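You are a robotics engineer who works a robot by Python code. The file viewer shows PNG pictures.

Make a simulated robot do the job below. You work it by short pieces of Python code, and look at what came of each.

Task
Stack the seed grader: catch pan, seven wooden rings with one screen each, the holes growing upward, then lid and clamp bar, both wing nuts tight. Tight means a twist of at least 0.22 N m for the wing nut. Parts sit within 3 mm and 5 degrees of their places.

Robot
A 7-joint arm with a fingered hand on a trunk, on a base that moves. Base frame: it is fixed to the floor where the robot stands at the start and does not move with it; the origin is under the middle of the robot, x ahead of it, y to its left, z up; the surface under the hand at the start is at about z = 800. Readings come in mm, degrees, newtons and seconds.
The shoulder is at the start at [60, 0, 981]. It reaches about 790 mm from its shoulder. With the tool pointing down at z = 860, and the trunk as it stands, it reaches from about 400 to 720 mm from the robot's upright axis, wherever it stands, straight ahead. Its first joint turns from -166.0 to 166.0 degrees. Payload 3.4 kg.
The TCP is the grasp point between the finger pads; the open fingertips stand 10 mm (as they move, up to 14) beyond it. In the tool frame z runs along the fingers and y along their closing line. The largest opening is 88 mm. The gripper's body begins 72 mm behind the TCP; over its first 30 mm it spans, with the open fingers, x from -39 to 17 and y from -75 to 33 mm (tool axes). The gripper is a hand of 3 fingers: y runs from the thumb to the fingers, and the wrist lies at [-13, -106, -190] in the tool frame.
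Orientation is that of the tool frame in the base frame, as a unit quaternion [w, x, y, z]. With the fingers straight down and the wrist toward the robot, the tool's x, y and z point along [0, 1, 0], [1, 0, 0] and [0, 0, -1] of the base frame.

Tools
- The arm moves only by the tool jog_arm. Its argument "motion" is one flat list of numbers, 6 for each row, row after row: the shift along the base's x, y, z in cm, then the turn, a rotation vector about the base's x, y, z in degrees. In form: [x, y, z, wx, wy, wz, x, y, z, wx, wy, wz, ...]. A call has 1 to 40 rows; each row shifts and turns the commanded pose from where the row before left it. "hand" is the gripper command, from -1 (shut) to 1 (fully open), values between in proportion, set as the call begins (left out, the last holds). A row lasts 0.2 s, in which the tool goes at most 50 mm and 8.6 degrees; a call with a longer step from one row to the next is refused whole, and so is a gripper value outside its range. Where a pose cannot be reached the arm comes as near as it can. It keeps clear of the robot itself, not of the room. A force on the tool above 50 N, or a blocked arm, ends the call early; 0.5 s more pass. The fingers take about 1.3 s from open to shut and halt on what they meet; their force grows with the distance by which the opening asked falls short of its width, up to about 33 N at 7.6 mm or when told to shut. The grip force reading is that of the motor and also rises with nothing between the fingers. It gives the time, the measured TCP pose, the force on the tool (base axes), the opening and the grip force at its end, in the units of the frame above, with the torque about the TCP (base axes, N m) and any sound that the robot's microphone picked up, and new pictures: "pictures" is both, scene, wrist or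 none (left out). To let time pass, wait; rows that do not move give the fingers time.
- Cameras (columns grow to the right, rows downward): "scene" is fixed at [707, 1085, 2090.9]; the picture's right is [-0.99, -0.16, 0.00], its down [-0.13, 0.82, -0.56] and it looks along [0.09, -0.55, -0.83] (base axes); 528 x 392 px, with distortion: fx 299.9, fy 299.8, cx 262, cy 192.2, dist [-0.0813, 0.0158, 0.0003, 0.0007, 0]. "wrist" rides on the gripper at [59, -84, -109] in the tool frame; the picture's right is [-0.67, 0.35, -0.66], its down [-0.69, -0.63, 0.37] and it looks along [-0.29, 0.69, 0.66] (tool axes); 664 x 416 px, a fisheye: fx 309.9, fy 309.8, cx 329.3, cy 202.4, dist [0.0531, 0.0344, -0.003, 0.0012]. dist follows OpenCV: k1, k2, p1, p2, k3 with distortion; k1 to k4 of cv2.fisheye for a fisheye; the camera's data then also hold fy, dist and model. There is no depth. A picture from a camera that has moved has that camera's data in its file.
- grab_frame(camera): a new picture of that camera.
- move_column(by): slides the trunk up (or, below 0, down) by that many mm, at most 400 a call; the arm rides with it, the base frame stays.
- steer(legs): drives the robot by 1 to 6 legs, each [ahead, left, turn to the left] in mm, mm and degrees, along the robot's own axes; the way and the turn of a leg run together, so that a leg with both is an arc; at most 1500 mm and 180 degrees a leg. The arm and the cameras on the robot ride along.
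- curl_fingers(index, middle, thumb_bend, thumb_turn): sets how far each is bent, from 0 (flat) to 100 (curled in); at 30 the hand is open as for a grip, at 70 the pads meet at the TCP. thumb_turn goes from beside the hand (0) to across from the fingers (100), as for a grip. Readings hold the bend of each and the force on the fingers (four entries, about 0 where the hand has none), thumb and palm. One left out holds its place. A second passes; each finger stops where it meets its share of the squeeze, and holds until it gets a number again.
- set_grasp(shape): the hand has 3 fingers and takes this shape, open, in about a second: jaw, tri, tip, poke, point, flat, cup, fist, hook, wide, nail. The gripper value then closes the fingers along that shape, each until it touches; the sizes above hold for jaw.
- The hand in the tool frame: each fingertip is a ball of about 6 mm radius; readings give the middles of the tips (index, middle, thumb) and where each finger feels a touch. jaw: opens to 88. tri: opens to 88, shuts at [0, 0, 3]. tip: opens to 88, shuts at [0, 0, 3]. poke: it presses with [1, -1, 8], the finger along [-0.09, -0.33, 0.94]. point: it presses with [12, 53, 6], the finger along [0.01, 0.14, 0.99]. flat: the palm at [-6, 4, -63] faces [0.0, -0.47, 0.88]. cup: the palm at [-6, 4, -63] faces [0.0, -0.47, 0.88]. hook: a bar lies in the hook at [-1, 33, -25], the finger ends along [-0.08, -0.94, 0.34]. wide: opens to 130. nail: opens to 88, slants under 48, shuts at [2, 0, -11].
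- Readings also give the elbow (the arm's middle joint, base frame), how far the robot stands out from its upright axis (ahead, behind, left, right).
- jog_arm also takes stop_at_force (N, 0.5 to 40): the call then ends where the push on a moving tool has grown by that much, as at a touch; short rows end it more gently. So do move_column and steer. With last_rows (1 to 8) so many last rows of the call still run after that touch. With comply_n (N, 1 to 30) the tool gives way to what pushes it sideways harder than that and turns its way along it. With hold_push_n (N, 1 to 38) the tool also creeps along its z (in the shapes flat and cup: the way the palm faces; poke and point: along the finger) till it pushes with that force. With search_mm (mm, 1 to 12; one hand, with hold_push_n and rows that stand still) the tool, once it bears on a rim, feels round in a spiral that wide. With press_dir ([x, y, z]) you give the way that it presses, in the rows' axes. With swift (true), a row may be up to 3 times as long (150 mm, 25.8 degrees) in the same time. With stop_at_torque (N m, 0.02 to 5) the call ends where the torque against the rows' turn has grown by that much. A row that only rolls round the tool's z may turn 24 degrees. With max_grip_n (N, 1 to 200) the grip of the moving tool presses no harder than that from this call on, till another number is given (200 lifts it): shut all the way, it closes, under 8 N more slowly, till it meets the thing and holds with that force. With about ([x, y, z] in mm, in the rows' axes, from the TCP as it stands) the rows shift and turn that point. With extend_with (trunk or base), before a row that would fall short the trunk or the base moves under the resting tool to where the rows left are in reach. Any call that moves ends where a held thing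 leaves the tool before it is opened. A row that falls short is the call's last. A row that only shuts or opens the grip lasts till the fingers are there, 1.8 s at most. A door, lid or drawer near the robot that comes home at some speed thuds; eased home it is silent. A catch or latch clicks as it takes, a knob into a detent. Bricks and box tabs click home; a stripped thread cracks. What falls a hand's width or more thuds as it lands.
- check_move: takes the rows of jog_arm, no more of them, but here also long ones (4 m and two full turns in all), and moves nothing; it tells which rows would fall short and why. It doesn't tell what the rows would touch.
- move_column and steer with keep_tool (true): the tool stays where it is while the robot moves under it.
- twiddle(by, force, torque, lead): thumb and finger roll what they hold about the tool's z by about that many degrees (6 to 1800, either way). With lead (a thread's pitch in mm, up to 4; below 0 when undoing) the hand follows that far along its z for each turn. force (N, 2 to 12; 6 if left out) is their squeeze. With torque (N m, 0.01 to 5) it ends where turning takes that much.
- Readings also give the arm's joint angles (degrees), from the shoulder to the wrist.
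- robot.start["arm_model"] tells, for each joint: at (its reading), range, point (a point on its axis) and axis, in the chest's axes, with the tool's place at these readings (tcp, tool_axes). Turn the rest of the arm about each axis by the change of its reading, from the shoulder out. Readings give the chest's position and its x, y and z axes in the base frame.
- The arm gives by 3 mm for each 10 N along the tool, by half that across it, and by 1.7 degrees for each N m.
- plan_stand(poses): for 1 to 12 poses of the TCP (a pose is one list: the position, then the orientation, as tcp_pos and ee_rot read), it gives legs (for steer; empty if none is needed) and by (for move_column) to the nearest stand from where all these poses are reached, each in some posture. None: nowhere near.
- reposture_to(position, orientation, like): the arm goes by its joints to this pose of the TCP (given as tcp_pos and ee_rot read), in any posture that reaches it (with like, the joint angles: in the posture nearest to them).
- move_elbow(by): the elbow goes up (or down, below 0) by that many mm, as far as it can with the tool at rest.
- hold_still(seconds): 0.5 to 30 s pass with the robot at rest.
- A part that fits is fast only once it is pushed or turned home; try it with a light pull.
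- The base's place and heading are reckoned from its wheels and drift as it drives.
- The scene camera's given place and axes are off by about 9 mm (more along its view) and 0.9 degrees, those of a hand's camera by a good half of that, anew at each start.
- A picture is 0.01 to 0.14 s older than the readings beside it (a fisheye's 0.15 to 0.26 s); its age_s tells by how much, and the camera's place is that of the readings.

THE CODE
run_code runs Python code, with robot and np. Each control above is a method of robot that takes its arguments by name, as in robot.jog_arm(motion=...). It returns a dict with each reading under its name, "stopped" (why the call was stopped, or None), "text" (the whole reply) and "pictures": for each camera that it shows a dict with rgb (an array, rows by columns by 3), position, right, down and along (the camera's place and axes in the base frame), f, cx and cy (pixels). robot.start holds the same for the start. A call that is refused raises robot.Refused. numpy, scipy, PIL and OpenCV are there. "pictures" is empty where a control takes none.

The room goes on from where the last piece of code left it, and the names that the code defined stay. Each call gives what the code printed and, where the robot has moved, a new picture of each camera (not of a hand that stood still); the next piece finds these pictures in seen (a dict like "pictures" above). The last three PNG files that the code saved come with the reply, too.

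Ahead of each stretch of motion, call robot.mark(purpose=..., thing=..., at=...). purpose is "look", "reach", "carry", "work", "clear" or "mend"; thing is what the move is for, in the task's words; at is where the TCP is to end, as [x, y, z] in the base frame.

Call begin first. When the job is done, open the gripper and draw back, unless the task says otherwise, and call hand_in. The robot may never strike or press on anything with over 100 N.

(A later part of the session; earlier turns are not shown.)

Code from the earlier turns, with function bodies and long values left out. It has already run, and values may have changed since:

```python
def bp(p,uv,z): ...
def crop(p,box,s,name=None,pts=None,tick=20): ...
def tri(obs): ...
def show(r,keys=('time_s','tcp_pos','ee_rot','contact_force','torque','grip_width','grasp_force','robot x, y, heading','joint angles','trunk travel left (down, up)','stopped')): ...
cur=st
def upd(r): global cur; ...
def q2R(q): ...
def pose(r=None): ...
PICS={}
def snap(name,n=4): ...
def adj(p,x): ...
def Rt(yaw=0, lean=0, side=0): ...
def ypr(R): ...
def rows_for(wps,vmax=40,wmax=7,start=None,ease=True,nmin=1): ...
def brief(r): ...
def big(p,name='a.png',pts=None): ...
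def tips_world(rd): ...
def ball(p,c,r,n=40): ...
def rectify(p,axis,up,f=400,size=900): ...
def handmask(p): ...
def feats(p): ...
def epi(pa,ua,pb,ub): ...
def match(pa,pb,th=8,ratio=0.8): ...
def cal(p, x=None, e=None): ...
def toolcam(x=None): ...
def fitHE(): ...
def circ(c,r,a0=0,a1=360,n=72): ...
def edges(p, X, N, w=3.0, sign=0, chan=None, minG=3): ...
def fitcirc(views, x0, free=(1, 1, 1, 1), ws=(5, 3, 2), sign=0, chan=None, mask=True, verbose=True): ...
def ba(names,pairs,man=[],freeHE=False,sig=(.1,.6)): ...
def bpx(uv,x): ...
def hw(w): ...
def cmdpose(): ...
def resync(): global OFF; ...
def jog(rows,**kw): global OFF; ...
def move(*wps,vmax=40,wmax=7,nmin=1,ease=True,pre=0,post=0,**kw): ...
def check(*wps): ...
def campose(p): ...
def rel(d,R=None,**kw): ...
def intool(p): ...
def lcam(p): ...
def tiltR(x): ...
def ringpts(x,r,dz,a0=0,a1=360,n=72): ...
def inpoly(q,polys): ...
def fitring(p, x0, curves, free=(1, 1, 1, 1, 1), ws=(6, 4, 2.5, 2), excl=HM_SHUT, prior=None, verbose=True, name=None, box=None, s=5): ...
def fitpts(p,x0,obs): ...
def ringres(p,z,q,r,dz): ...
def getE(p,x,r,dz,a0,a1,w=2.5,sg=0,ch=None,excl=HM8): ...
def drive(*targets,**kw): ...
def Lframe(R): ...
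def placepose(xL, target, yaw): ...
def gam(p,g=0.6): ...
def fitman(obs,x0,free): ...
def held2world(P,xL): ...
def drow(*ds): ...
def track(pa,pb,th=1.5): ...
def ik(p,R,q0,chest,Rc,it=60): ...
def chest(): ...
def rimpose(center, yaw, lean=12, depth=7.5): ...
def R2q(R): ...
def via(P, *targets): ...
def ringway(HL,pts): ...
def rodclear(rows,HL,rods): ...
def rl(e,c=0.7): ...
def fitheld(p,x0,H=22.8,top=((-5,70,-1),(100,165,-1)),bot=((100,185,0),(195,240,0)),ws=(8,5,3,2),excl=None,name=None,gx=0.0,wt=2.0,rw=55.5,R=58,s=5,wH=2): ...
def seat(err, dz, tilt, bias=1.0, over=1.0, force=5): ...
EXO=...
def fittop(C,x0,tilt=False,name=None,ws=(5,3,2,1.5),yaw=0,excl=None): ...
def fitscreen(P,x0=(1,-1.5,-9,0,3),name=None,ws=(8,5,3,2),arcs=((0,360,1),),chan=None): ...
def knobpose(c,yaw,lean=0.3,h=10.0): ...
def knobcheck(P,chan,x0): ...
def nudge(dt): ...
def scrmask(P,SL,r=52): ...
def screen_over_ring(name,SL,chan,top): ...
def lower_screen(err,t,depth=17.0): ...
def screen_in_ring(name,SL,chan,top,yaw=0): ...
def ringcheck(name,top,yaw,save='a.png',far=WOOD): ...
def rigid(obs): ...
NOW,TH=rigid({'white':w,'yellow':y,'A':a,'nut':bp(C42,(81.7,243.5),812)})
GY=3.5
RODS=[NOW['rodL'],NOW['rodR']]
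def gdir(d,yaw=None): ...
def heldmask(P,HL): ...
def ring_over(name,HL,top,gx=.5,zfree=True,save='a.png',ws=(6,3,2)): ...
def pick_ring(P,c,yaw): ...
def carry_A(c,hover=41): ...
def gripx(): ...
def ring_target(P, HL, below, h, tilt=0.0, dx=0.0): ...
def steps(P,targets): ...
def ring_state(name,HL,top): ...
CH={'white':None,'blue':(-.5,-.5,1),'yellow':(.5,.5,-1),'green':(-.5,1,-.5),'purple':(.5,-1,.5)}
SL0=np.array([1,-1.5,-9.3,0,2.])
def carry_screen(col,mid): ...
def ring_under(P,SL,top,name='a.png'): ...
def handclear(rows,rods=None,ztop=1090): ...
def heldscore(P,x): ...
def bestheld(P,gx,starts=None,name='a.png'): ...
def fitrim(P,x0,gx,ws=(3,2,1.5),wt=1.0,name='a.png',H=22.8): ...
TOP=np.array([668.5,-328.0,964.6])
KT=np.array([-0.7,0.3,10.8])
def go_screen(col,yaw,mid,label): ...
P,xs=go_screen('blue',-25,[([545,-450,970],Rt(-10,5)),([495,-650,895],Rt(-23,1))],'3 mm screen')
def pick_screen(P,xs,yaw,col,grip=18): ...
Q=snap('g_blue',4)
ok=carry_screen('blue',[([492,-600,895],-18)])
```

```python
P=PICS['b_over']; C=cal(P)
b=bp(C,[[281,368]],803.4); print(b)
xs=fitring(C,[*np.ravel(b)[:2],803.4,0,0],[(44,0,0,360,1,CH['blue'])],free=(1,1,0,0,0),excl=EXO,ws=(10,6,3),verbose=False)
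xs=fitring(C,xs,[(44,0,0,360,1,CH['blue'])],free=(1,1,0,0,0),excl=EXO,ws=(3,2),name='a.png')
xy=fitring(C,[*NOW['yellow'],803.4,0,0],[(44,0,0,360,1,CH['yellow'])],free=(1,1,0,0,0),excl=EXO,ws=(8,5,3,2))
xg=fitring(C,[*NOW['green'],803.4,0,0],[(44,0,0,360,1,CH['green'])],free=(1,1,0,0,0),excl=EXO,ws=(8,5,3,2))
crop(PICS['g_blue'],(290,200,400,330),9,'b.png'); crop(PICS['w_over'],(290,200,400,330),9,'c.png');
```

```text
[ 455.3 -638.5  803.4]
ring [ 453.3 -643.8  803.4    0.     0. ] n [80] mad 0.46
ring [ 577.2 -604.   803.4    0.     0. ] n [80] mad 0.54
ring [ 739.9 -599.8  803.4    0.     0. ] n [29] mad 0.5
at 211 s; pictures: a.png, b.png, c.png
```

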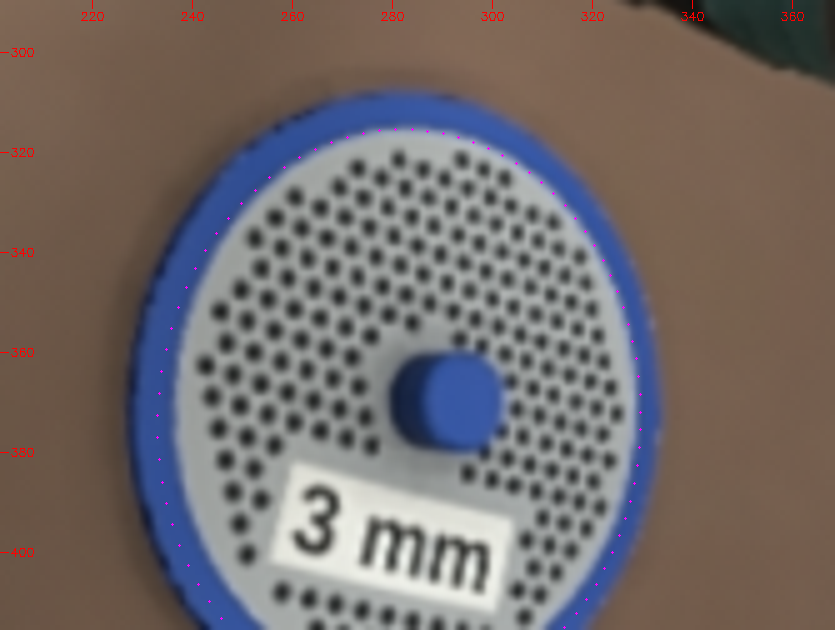

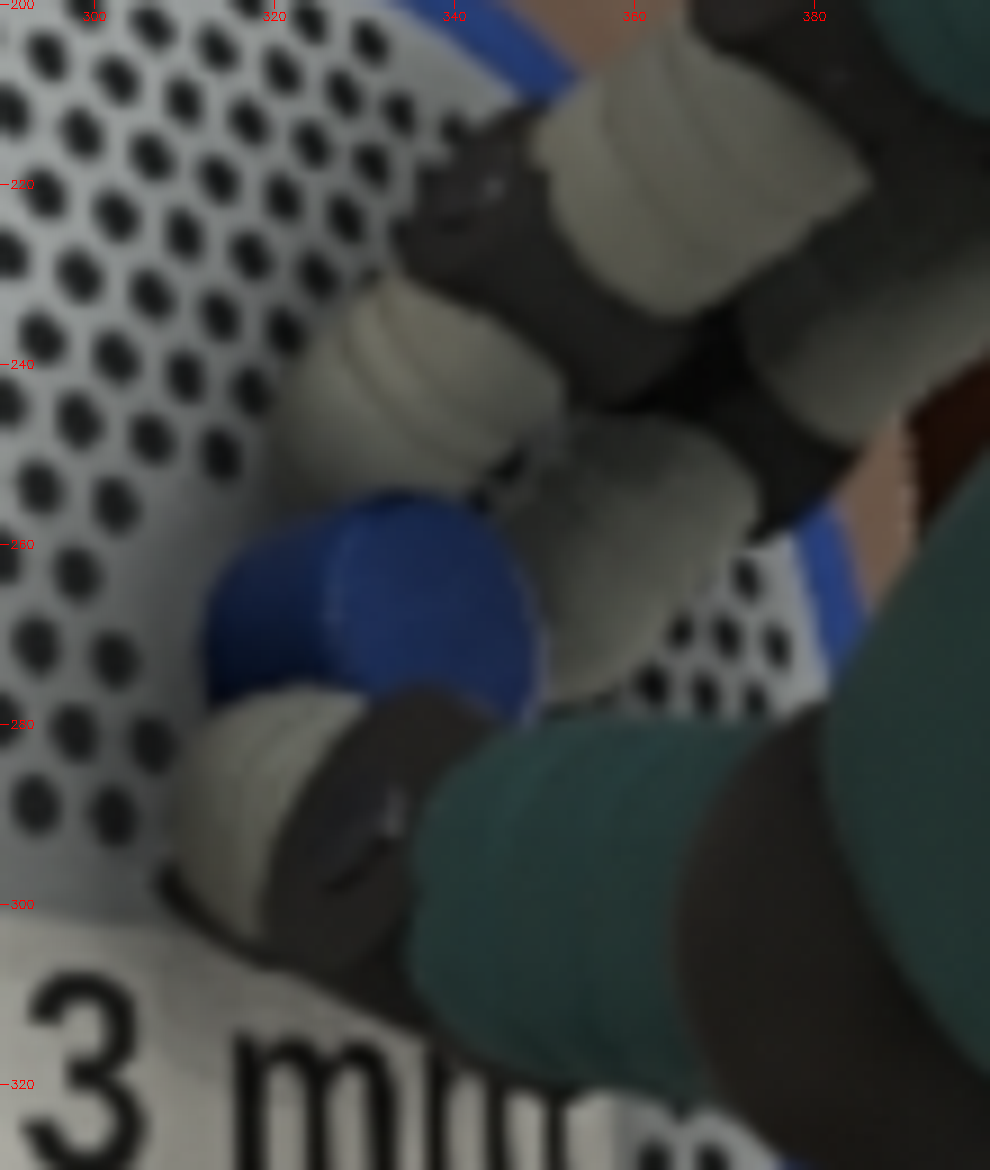

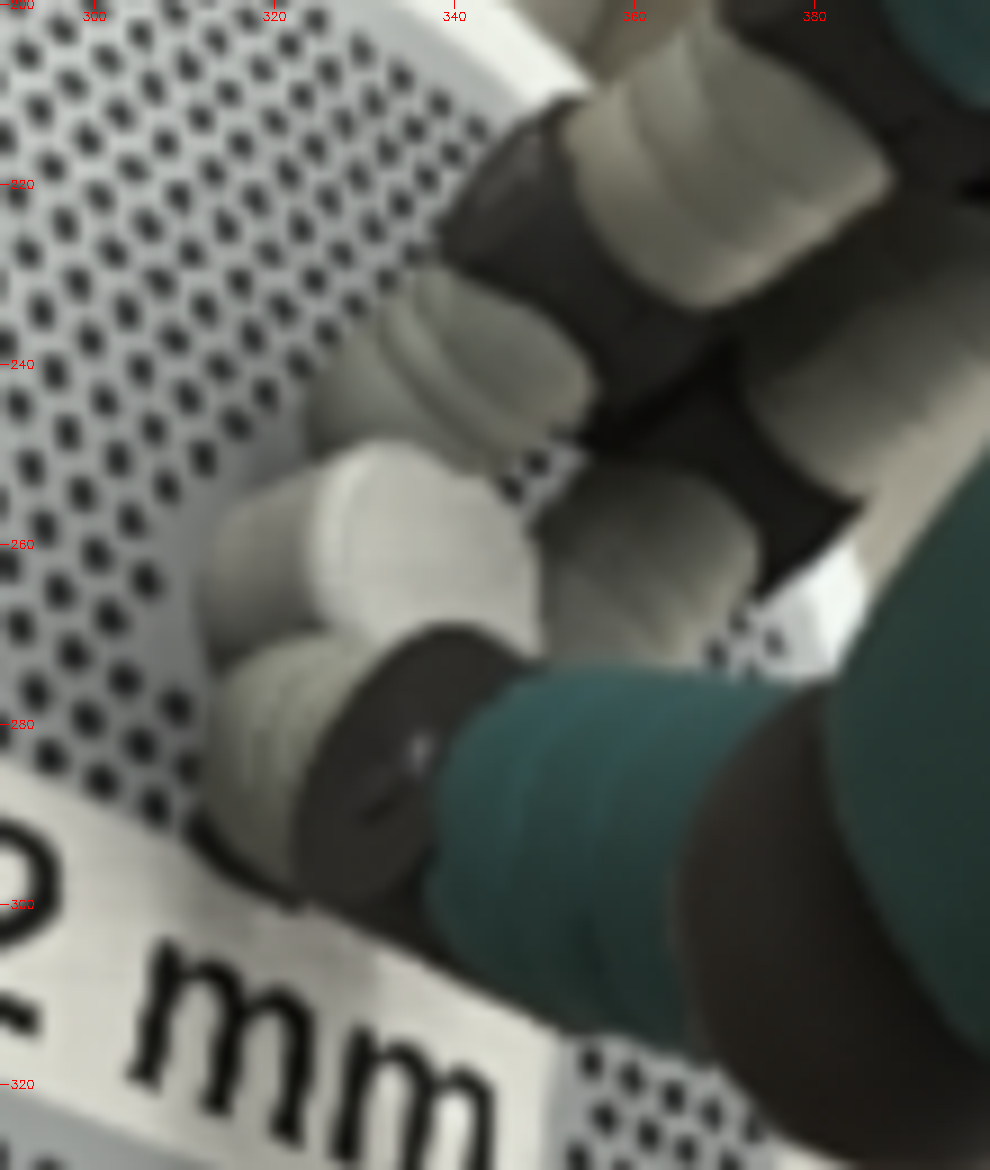

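```python
P=snap('b_drop',6); C=cal(P); print(campose(P)[0],cur['tcp_pos'])
for col,s in (('blue',(453,-641)),('yellow',NOW['yellow']),('green',NOW['green'])):
    x=fitring(C,[*s,803.4,0,0],[(44,0,0,360,1,CH[col])],free=(1,1,0,0,0),excl=EXO,ws=(16,10,6,3),verbose=False)
    x=fitring(C,x,[(44,0,0,360,1,CH[col])],free=(1,1,1,0,0),excl=EXO,ws=(4,3,2),name='a.png' if col=='blue' else 'b.png' if col=='yellow' else None)
    if col=='blue': xs=x
C2=cal(PICS['s_blue'])
x=fitring(C2,[*NOW['yellow'],803.4,0,0],[(44,0,0,360,1,CH['yellow'])],free=(1,1,0,0,0),excl=EXO,ws=(16,10,6,3,2))
```

```text
[ 492.7 -588.1  909.6] [493.2, -588.4, 908.6]
ring [ 456.3 -650.   795.     0.     0. ] n [112] mad 0.07
ring [ 582.1 -610.   794.     0.     0. ] n [144] mad 0.14
ring [ 709.2 -577.5  821.1    0.     0. ] n [39] mad 0.37
ring [ 587.9 -585.1  803.4    0.     0. ] n [102] mad 0.41
at 211 s; pictures: a.png, b.png
```

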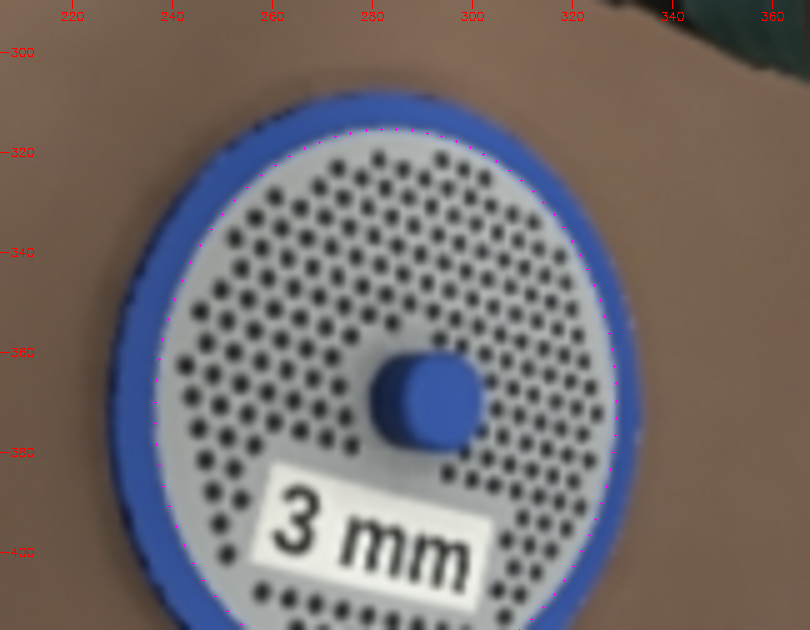

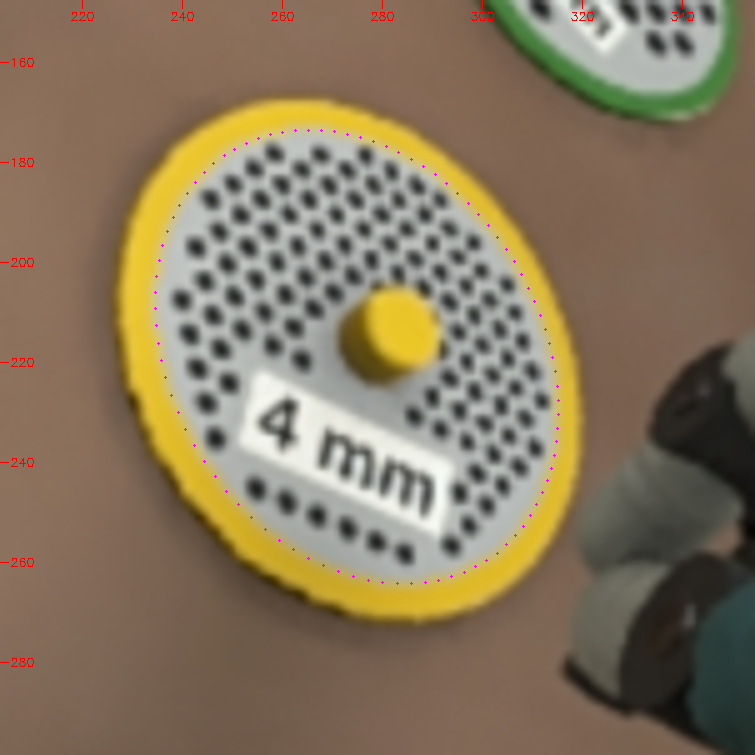

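```python
NOW['blue']=np.array([462.,-625.]); NOW['yellow']=np.array([588.5,-585.])
KT=np.array([0.7,0.3,10.7])
gp,gR=knobpose([*NOW['blue'],803.4],-17)
robot.mark(purpose='mend',thing='3 mm screen',at=gp.tolist())
move((gp+[4,5,55],gR),(gp+[0,0,22],gR),vmax=25,hand=hw(25),post=1)
P=snap('s_blue2',6); C=cal(P)
xs=fitring(C,[*NOW['blue'],803.4,0,0],[(44,0,0,360,1,CH['blue'])],free=(1,1,0,0,0),excl=EXO,ws=(10,6,3),verbose=False)
xs=fitring(C,xs,[(44,0,0,360,1,CH['blue'])],free=(1,1,1,0,0),excl=EXO,ws=(3,2),name='a.png')
```

```text
t=213.0 p=[ 461.8 -627.4  834.5] ypl=[-17.4   0.2  -0.1] F=[-0.2, -0.4, -0.2] T=[-0.04, 0.02, 0.0] w=23.7 g=0.1 stop=None
   meas-cmd [-0.1 -3.8 -0.9] rot [-0.1  0.2 -0.4] ff [0.1, 0.1, 0.0, 0.0, 0.1, 0.0] touch None
ring [ 464.4 -627.4  804.     0.     0. ] n [110] mad 0.08
at 213 s; pictures: scene, wrist, a.png
```

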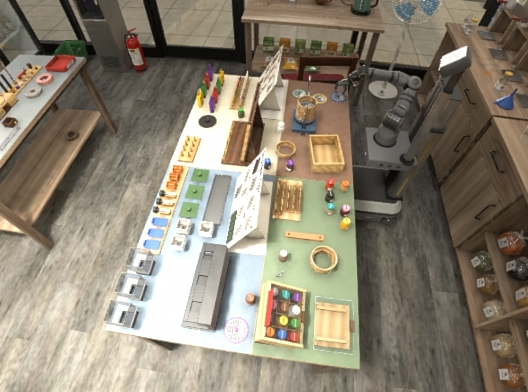

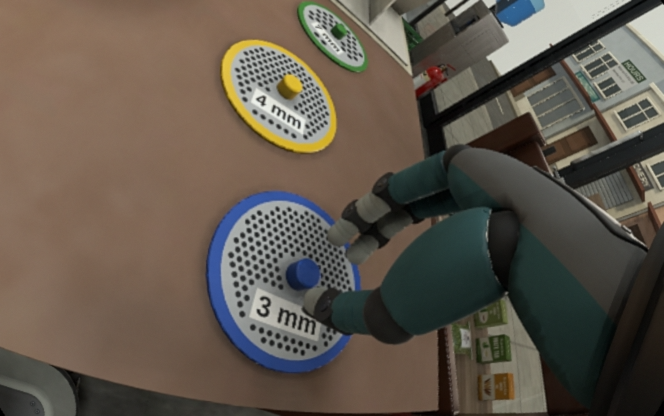

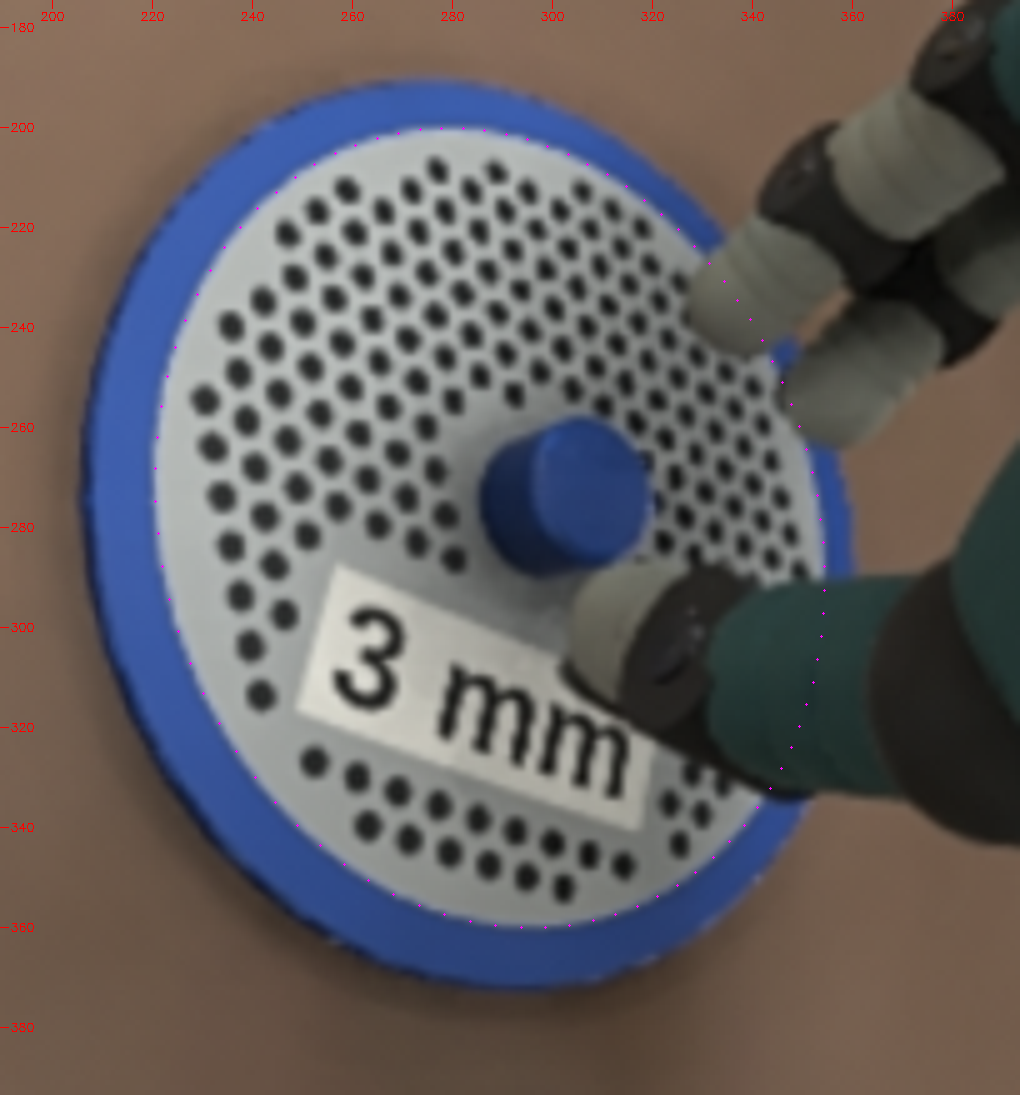

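```python
R=Rt(-17,0.3); gp=np.array(xs[:3])-R@(KT+[0,0,.2])
move(*via(P,(gp+[0,0,8],R),gp),vmax=14)
Q=snap('k_blue2',6); x,k=knobcheck(Q,CH['blue'],xs)
for n in ('k_white','k_blue','g_blue','w_over','w_in'):
    if n in PICS: print(n,PICS[n]['rd']['fingertips'],PICS[n]['rd']['finger forces'],PICS[n]['rd']['bend'])
```

```text
t=214.1 p=[ 464.2 -627.6  814.5] ypl=[-17.4   0.3  -0.2] F=[-0.6, -0.6, -0.7] T=[-0.02, -0.02, -0.02] w=23.7 g=0.1 stop=None
   meas-cmd [ 1.1 -3.2 -0.3] rot [-0.2  0.1 -0.4] ff [0.0, 0.0, 0.0, 0.0, 0.0, 0.1] touch None
screen [ 464.9 -629.1  803.9] in tool [-0.   0.6 10.7] [[4.7, 17.9, 4.3], [-10.3, 17.7, 3.0], [-0.4, -19.4, 3.3]]
k_white [[4.9, 18.2, 2.4], [-9.9, 18.6, 2.9], [0.4, -19.1, 1.9]] [0.1, 0.0, 0.1, 0.0, 0.1, 0.0] [59.0, 59.0, 58.0, 100.0]
k_blue [[5.0, 18.1, 3.8], [-8.6, 17.9, 3.0], [-0.1, -19.1, 2.3]] [1.0, 0.0, 0.0, 0.0, 0.9, 0.0] [59.0, 59.0, 59.0, 100.0]
g_blue [[6.0, 9.0, 2.9], [-9.4, 9.6, 3.0], [0.5, -11.6, 1.6]] [8.5, 4.1, 0.0, 0.0, 12.8, 0.0] [67.0, 68.0, 65.0, 100.0]
w_over [[4.1, 12.6, 4.1], [-10.0, 6.4, 2.2], [1.1, -10.4, 2.3]] [14.8, 6.9, 0.1, 0.1, 16.9, 0.0] [64.0, 70.0, 66.0, 100.0]
w_in [[0.5, 12.0, 3.4], [-9.3, 5.7, 2.7], [-0.5, -11.7, 2.5]] [16.1, 11.5, 0.0, 0.0, 19.9, 0.0] [64.0, 70.0, 66.0, 100.0]
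at 214 s; pictures: scene, wrist
```

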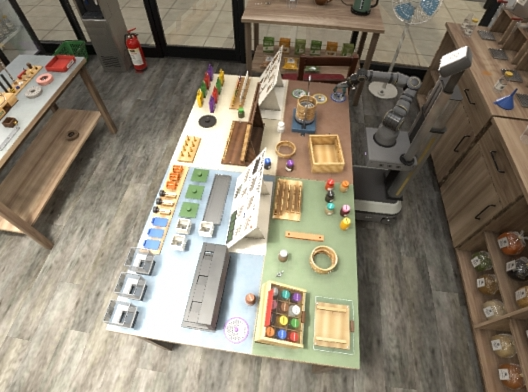

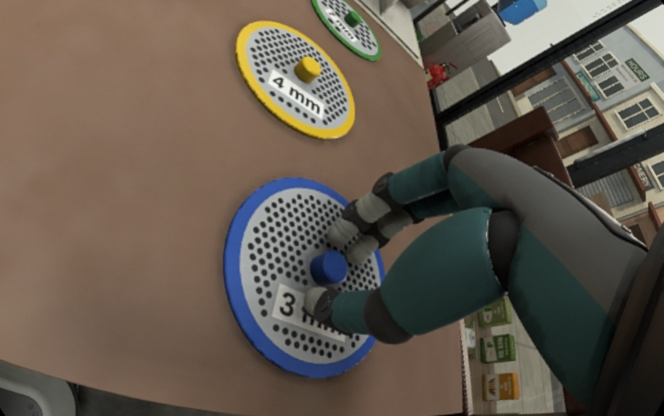

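```python
knobcheck(PICS['k_white'],None,[514,-461,803.4,0,0]) if False else None
jog([[0]*6]*3,hand=-1,max_grip_n=12); print(cur['fingertips'],cur['bend'])
Q=snap('g_blue2',6); SL=fitscreen(Q,(0,0,-10,0,1),chan=CH['blue'],ws=(5,3,2)); crop(Q,(290,200,400,330),9,'b.png');
```

```text
t=215.7 p=[ 464.3 -627.7  814.9] ypl=[-17.4   0.3  -0.2] F=[0.3, 0.1, 0.5] T=[-0.02, 0.01, 0.0] w=6.0 g=8.1 stop=None
   meas-cmd [ 1.2 -3.3  0.1] rot [-0.2  0.1 -0.4] ff [6.4, 2.9, 0.0, 0.1, 8.5, 0.1] touch [[3.1, 6.9, 4.0], [-5.3, 4.0, 2.8], [0.1, -7.6, 3.5]]
[[4.9, 9.9, 4.2], [-8.7, 8.3, 3.0], [-0.6, -13.7, 3.5]] [66.0, 68.0, 66.0, 100.0]
ring [ -0.9  -0.3 -10.8  -0.1   0.3] n [102] mad 0.07
at 216 s; pictures: scene, wrist, b.png
```

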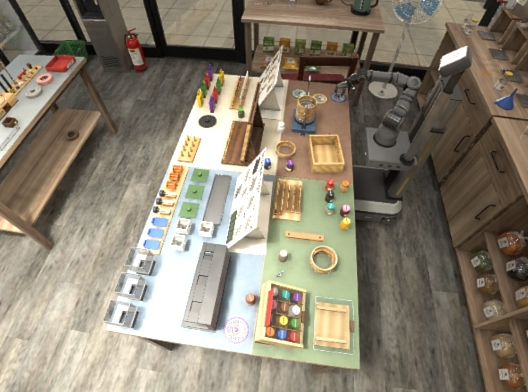

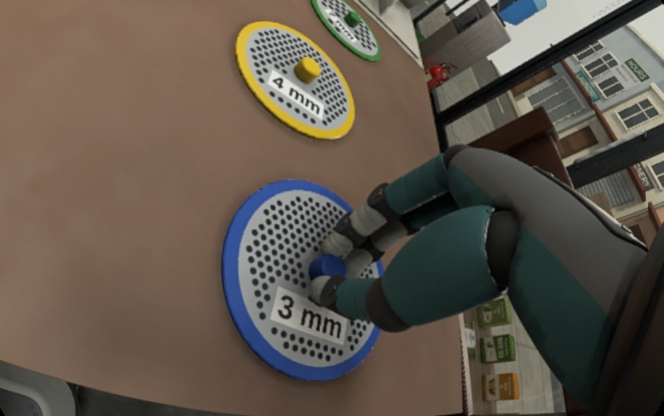

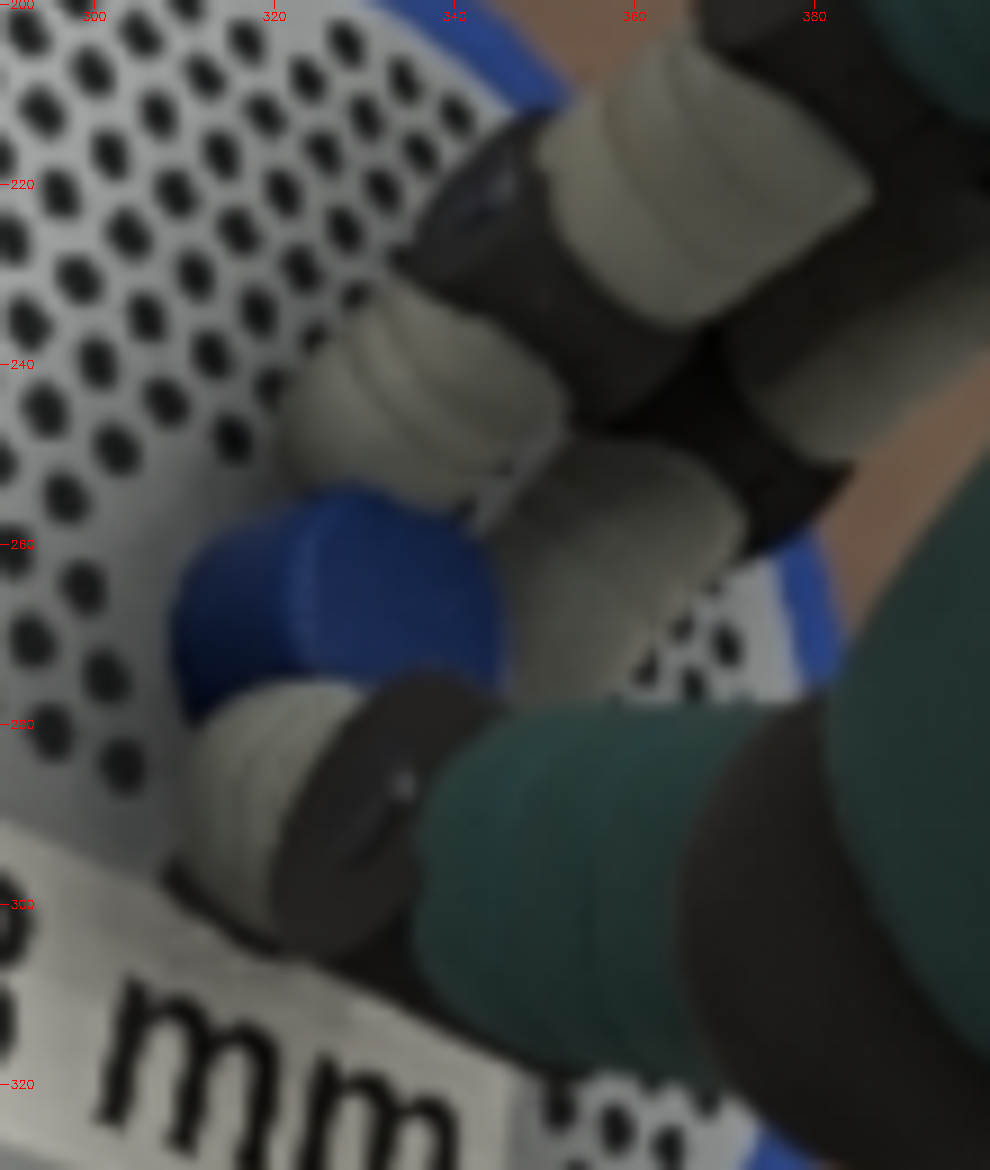

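```python
robot.mark(purpose='carry',thing='3 mm screen',at=[668,-328,958])
jog([[0,0,.3,0,0,0],[0,0,.6,0,0,0],[0,0,.6,0,0,0]]); print(cur['fingertips'],cur['bend'])
Q=snap('g_blue3',6); SL=fitscreen(Q,SL,chan=CH['blue'],ws=(5,3,2)); crop(Q,(290,200,400,330),9,'b.png');
```

```text
t=217.0 p=[ 461.3 -627.2  830.5] ypl=[-17.4   0.3  -0.2] F=[0.1, -0.7, -0.8] T=[0.0, 0.0, -0.02] w=6.5 g=8.6 stop=None
   meas-cmd [-1.8 -2.8  0.7] rot [-0.2  0.1 -0.4] ff [6.3, 3.0, 0.0, 0.0, 8.5, 0.1] touch [[2.9, 6.0, 3.2], [-6.6, 4.1, 2.7], [-0.1, -8.4, 3.0]]
[[4.9, 9.9, 4.2], [-8.1, 7.1, 3.0], [-0.6, -13.7, 3.5]] [66.0, 69.0, 65.0, 100.0]
ring [ -1.1  -0.6 -10.8  -2.1   1.5] n [102] mad 0.05
at 217 s; pictures: scene, wrist, b.png
```

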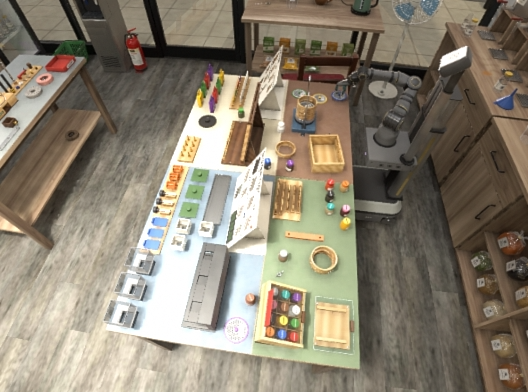

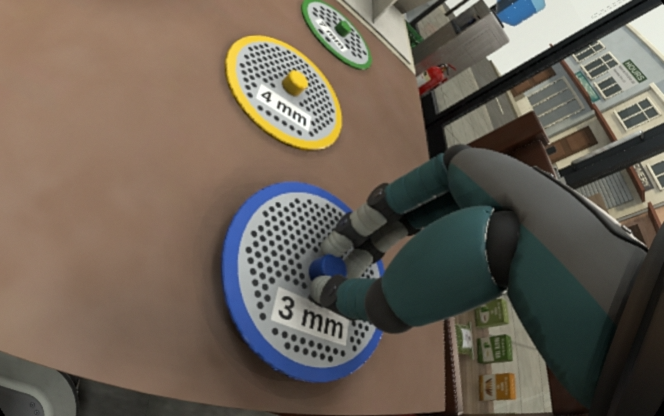

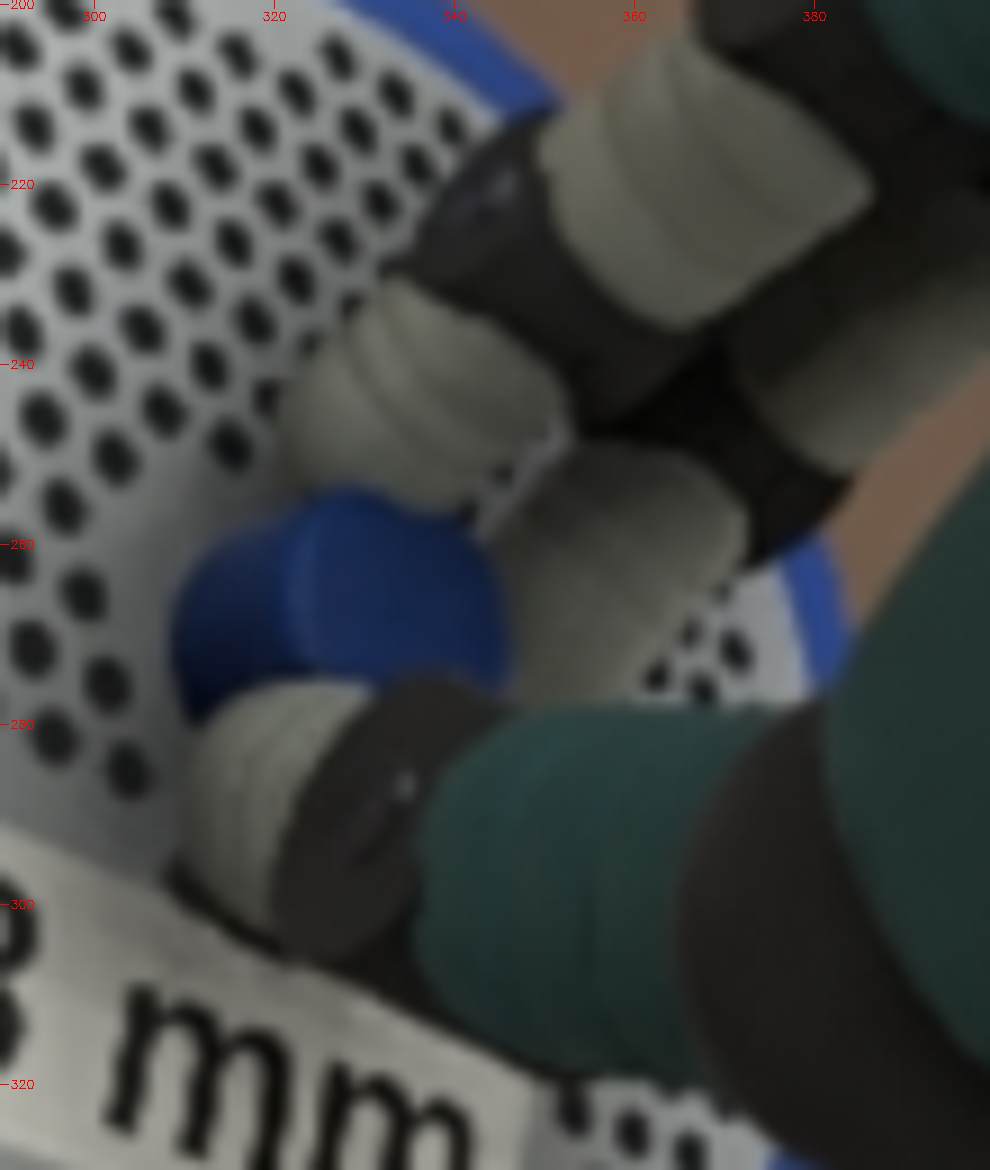

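```python
upd(robot.hold_still(seconds=2)); print(cur['fingertips'],cur['bend'],cur['finger forces'])
Q=snap('g_blue4',6); SL=fitscreen(Q,SL,chan=CH['blue'],ws=(5,3,2)); crop(Q,(290,200,400,330),9,'b.png');
```

```text
[[5.8, 8.6, 4.9], [-9.4, 6.8, 2.7], [0.0, -12.3, 1.6]] [67.0, 69.0, 65.0, 100.0] [6.7, 1.7, 0.0, 0.0, 8.6, 0.1]
ring [ -1.1   0.1 -10.6  -0.3   1.7] n [102] mad 0.06
at 219 s; pictures: scene, wrist, b.png
```

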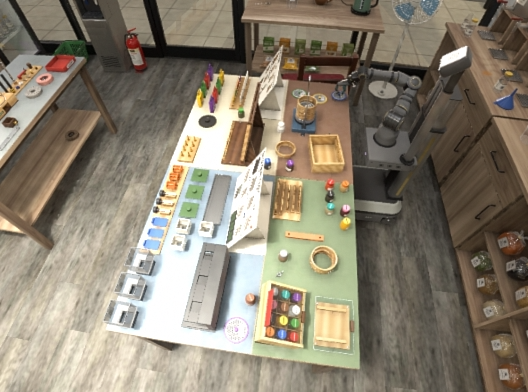

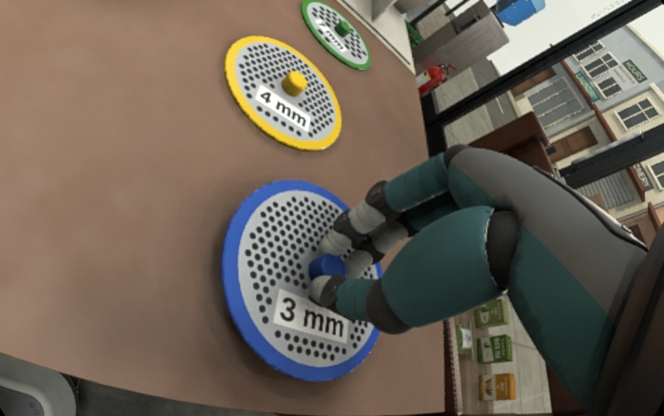

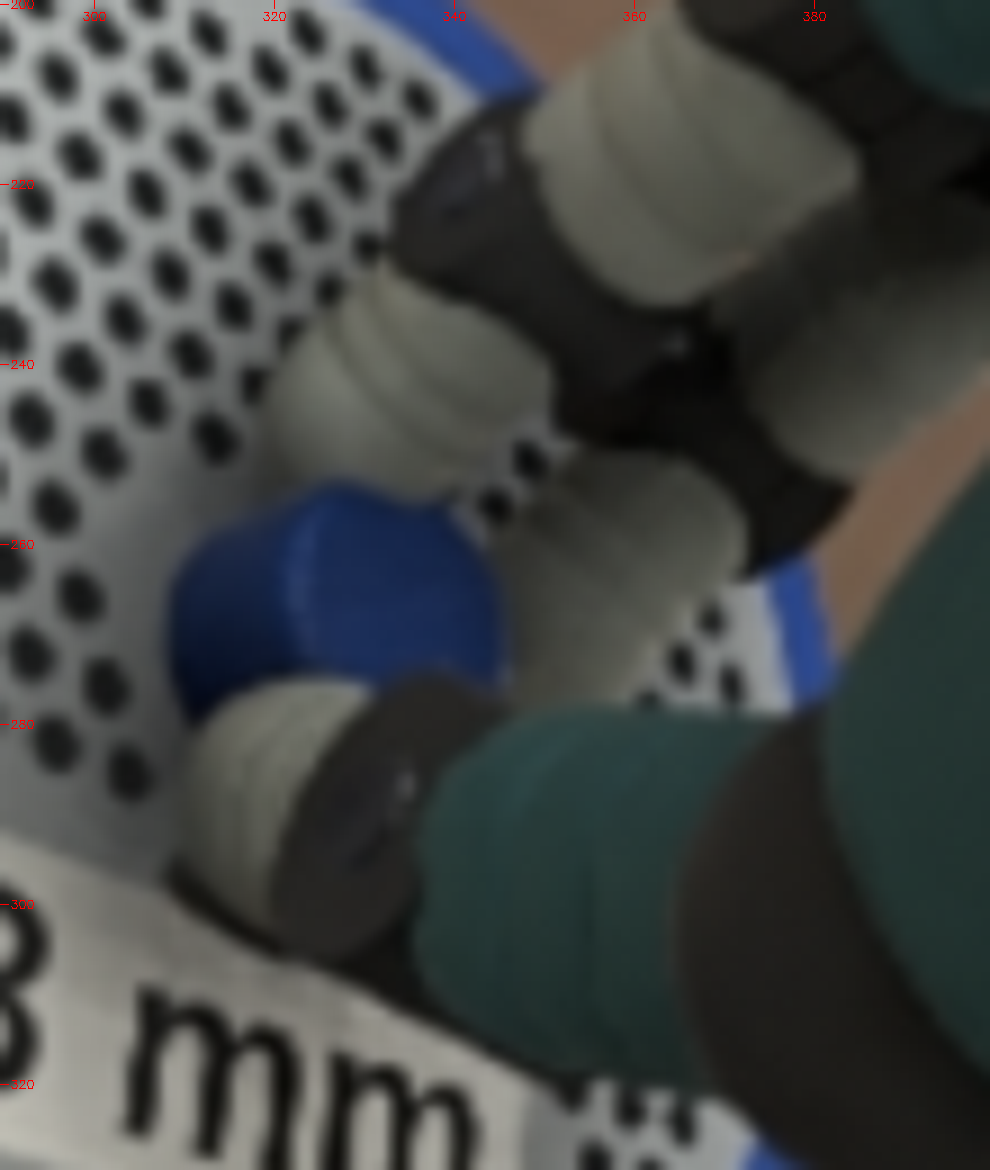

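```python
def carry_screen(col,mid,lift=18,SLh=None,vmax=42):
    SLh=SL0 if SLh is None else SLh
    p,R=cmdpose(); zt=TOP[2]
    G=lambda a,l,z:np.r_[TOP[:2],0]+gdir([a,l,z])
    wp=([(p+[0,0,lift],R)] if lift else [])+[placepose(SLh,q,y) for q,y in mid+[(G(-125,-25,zt+22),0),(G(-70,0,zt+30),GY),(G(-8,0,zt+22),GY),(G(0,0,zt+11),GY)]]
    rows=rows_for(wp,vmax,start=cmdpose()); cl=rodclear(rows,SLh,RODS)+8; print(len(rows),cl)
    r=check(*wp)
    if 'every row' in r['text'] and cl>10:
        r=jog(rows); print(cur['joint angles'],cur['fingertips']); return not r['stopped']
ok=carry_screen('blue',[([485,-540,900],-12)],lift=0,SLh=np.array([-1,0,-10.6,0,1.5]))
if ok:
    P=snap('b_over',6); SL=fitscreen(P,SL,chan=CH['blue'],ws=(6,3,2)); err,t,x=ring_under(P,SL,TOP)
```

```text
13 20.014743344480905
every row is in reach
fingertips at the last pose, as now bent (base frame): [[679.0, -321.0, 982.0], [677.0, -337.0, 983.0], [658.0, -328.0, 984.0]]
t=222.2 p=[ 674.  -328.3  984.6] ypl=[ 2.9  1.5 -0.2] F=[-0.5, 0.3, -0.1] T=[0.0, 0.01, -0.01] w=7.3 g=8.1 stop=None
   meas-cmd [ 4.5 -3.  -1.4] rot [-0.2  0.  -0.6] ff [7.7, 2.9, 0.0, 0.1, 8.7, 0.0] touch [[3.3, 6.4, 3.2], [-6.1, 3.6, 2.5], [0.9, -7.5, 2.5]]
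[-133.1, -41.1, -95.4, 67.6, -58.4, 68.2, 25.6] [[5.3, 9.5, 2.9], [-9.6, 7.6, 1.9], [0.5, -12.3, 3.5]]
ring [ -1.1  -0.5 -10.5  -1.8   0.9] n [102] mad 0.06
ring [ 667.4 -329.6  965.4    0.     0. ] n [10, 56] mad 0.28
held [ 673.6 -329.9  974.3] [-1.8 -0.7] ring [ 667.4 -329.6  965.4] err [-6.2  0.3 -8.9]
at 222 s; pictures: scene, wrist, a.png
```

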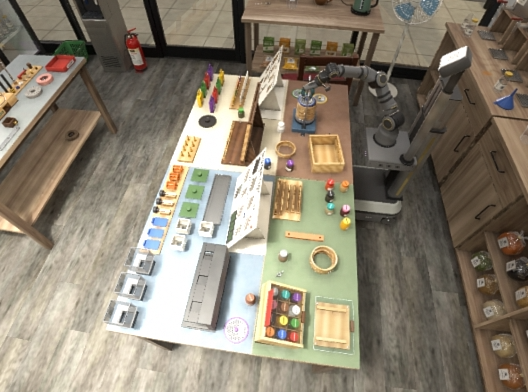

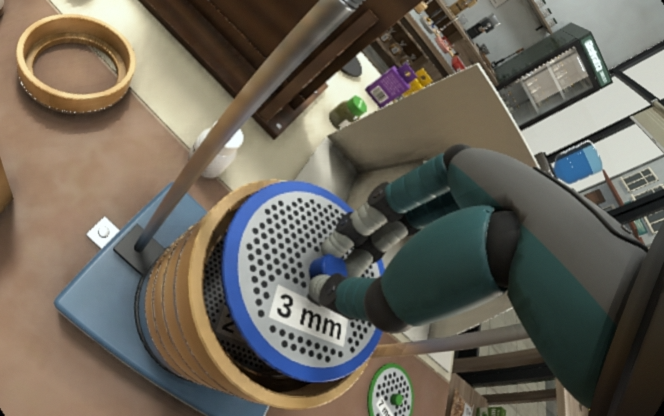

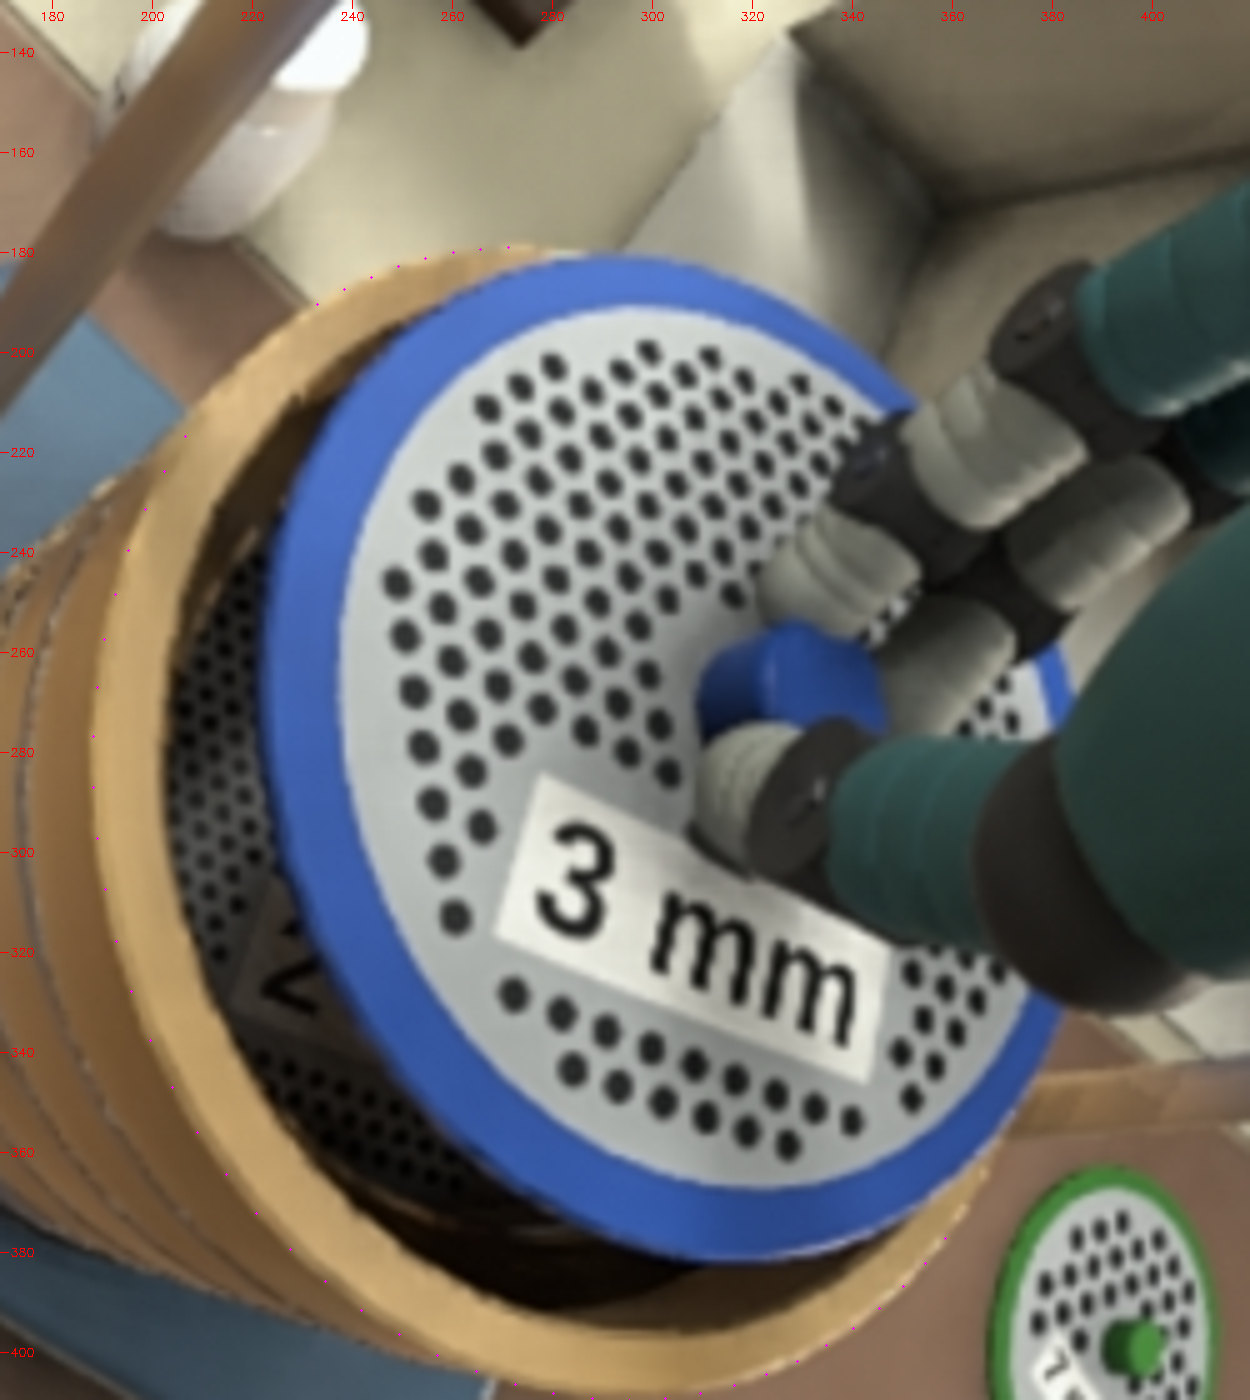

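```python
e=err+[.5,0,0]
dz=-e[2]+17+2
rows=[[e[0]/10,e[1]/10,-.05,-t[0],-t[1],0],[0,0,-.2,0,0,0]]; rem=dz-2.5-4
n=int(np.ceil(rem/5)); rows+=[[0,0,-rem/n/10,0,0,0]]*n+[[0,0,-.2,0,0,0]]*2
jog(rows,stop_at_force=2.5)
SL,err,t,x=screen_in_ring('b_in',SL,CH['blue'],TOP)
```

```text
t=224.8 p=[ 664.1 -327.2  959.2] ypl=[2.9 0.9 1.6] F=[0.7, -0.7, 0.2] T=[-0.01, 0.0, -0.03] w=5.4 g=10.2 stop=stopped in row 9: the force on the tool changed by as much as was asked; the commanded pose now lies on the row's line, as far along as the tool got
   meas-cmd [ 0.3 -2.2  1.1] rot [-0.3  0.  -0.6] ff [8.2, 3.0, 0.1, 0.0, 8.9, 0.1] touch [[3.2, 7.0, 4.0], [-7.0, 4.9, 3.0], [0.4, -7.3, 3.2]]
time_s: 224.8
tcp_pos: [664.1, -327.2, 959.2]
ee_rot: [-0.005, 0.689, 0.725, 0.015]
contact_force: [0.7, -0.7, 0.2]
torque: [-0.01, 0.0, -0.03]
grip_width: 5.4
grasp_force: 10.2
shape: wide
bend: [66.0, 68.0, 66.0, 100.0]
finger forces: [8.2, 3.0, 0.1, 0.0, 8.9, 0.1]
fingertips: [[5.4, 10.1, 4.8], [-10.2, 7.9, 2.4], [0.1, -12.2, 3.0]]
touch: [[3.2, 7.0, 4.0], [-7.0, 4.9, 3.0], [0.4, -7.3, 3.2]]
joint angles: [-127.4, -41.0, -93.6, 75.7, -57.2, 63.7, 28.6]
elbow: [278.7, -473.9, 1078.0]
joints allow a turn about the tool's z of: [60.0, -70.0]
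trunk travel left (down, up): [-355.0, 235.0]
robot x, y, heading: [81.9, -374.8, 3.3]
stands out: [627.0, 269.0, 278.0, 268.0]
chest position: [81.5, -369.1, 882.2]
chest axes: [[0.9985, 0.0542, 0.0], [-0.0542, 0.9985, -0.0003], [-0.0001, 0.0003, 1.0]]
stopped in row 9: the force on the tool changed by as much as was asked; the commanded pose now lies on the row's line, as far along as the tool got
ring [ -0.3  -1.2 -10.7  -1.8   1.1] n [36, 18] mad 0.06
ring [ 665.9 -328.2  966.1    0.     0. ] n [20, 36, 7] mad 0.25
held [ 663.9 -328.4  949.5] [-0.3  0.1] ring [ 665.9 -328.2  966.1] err [ 2.   0.1 16.6]
at 225 s; pictures: scene, wrist, a.png
```

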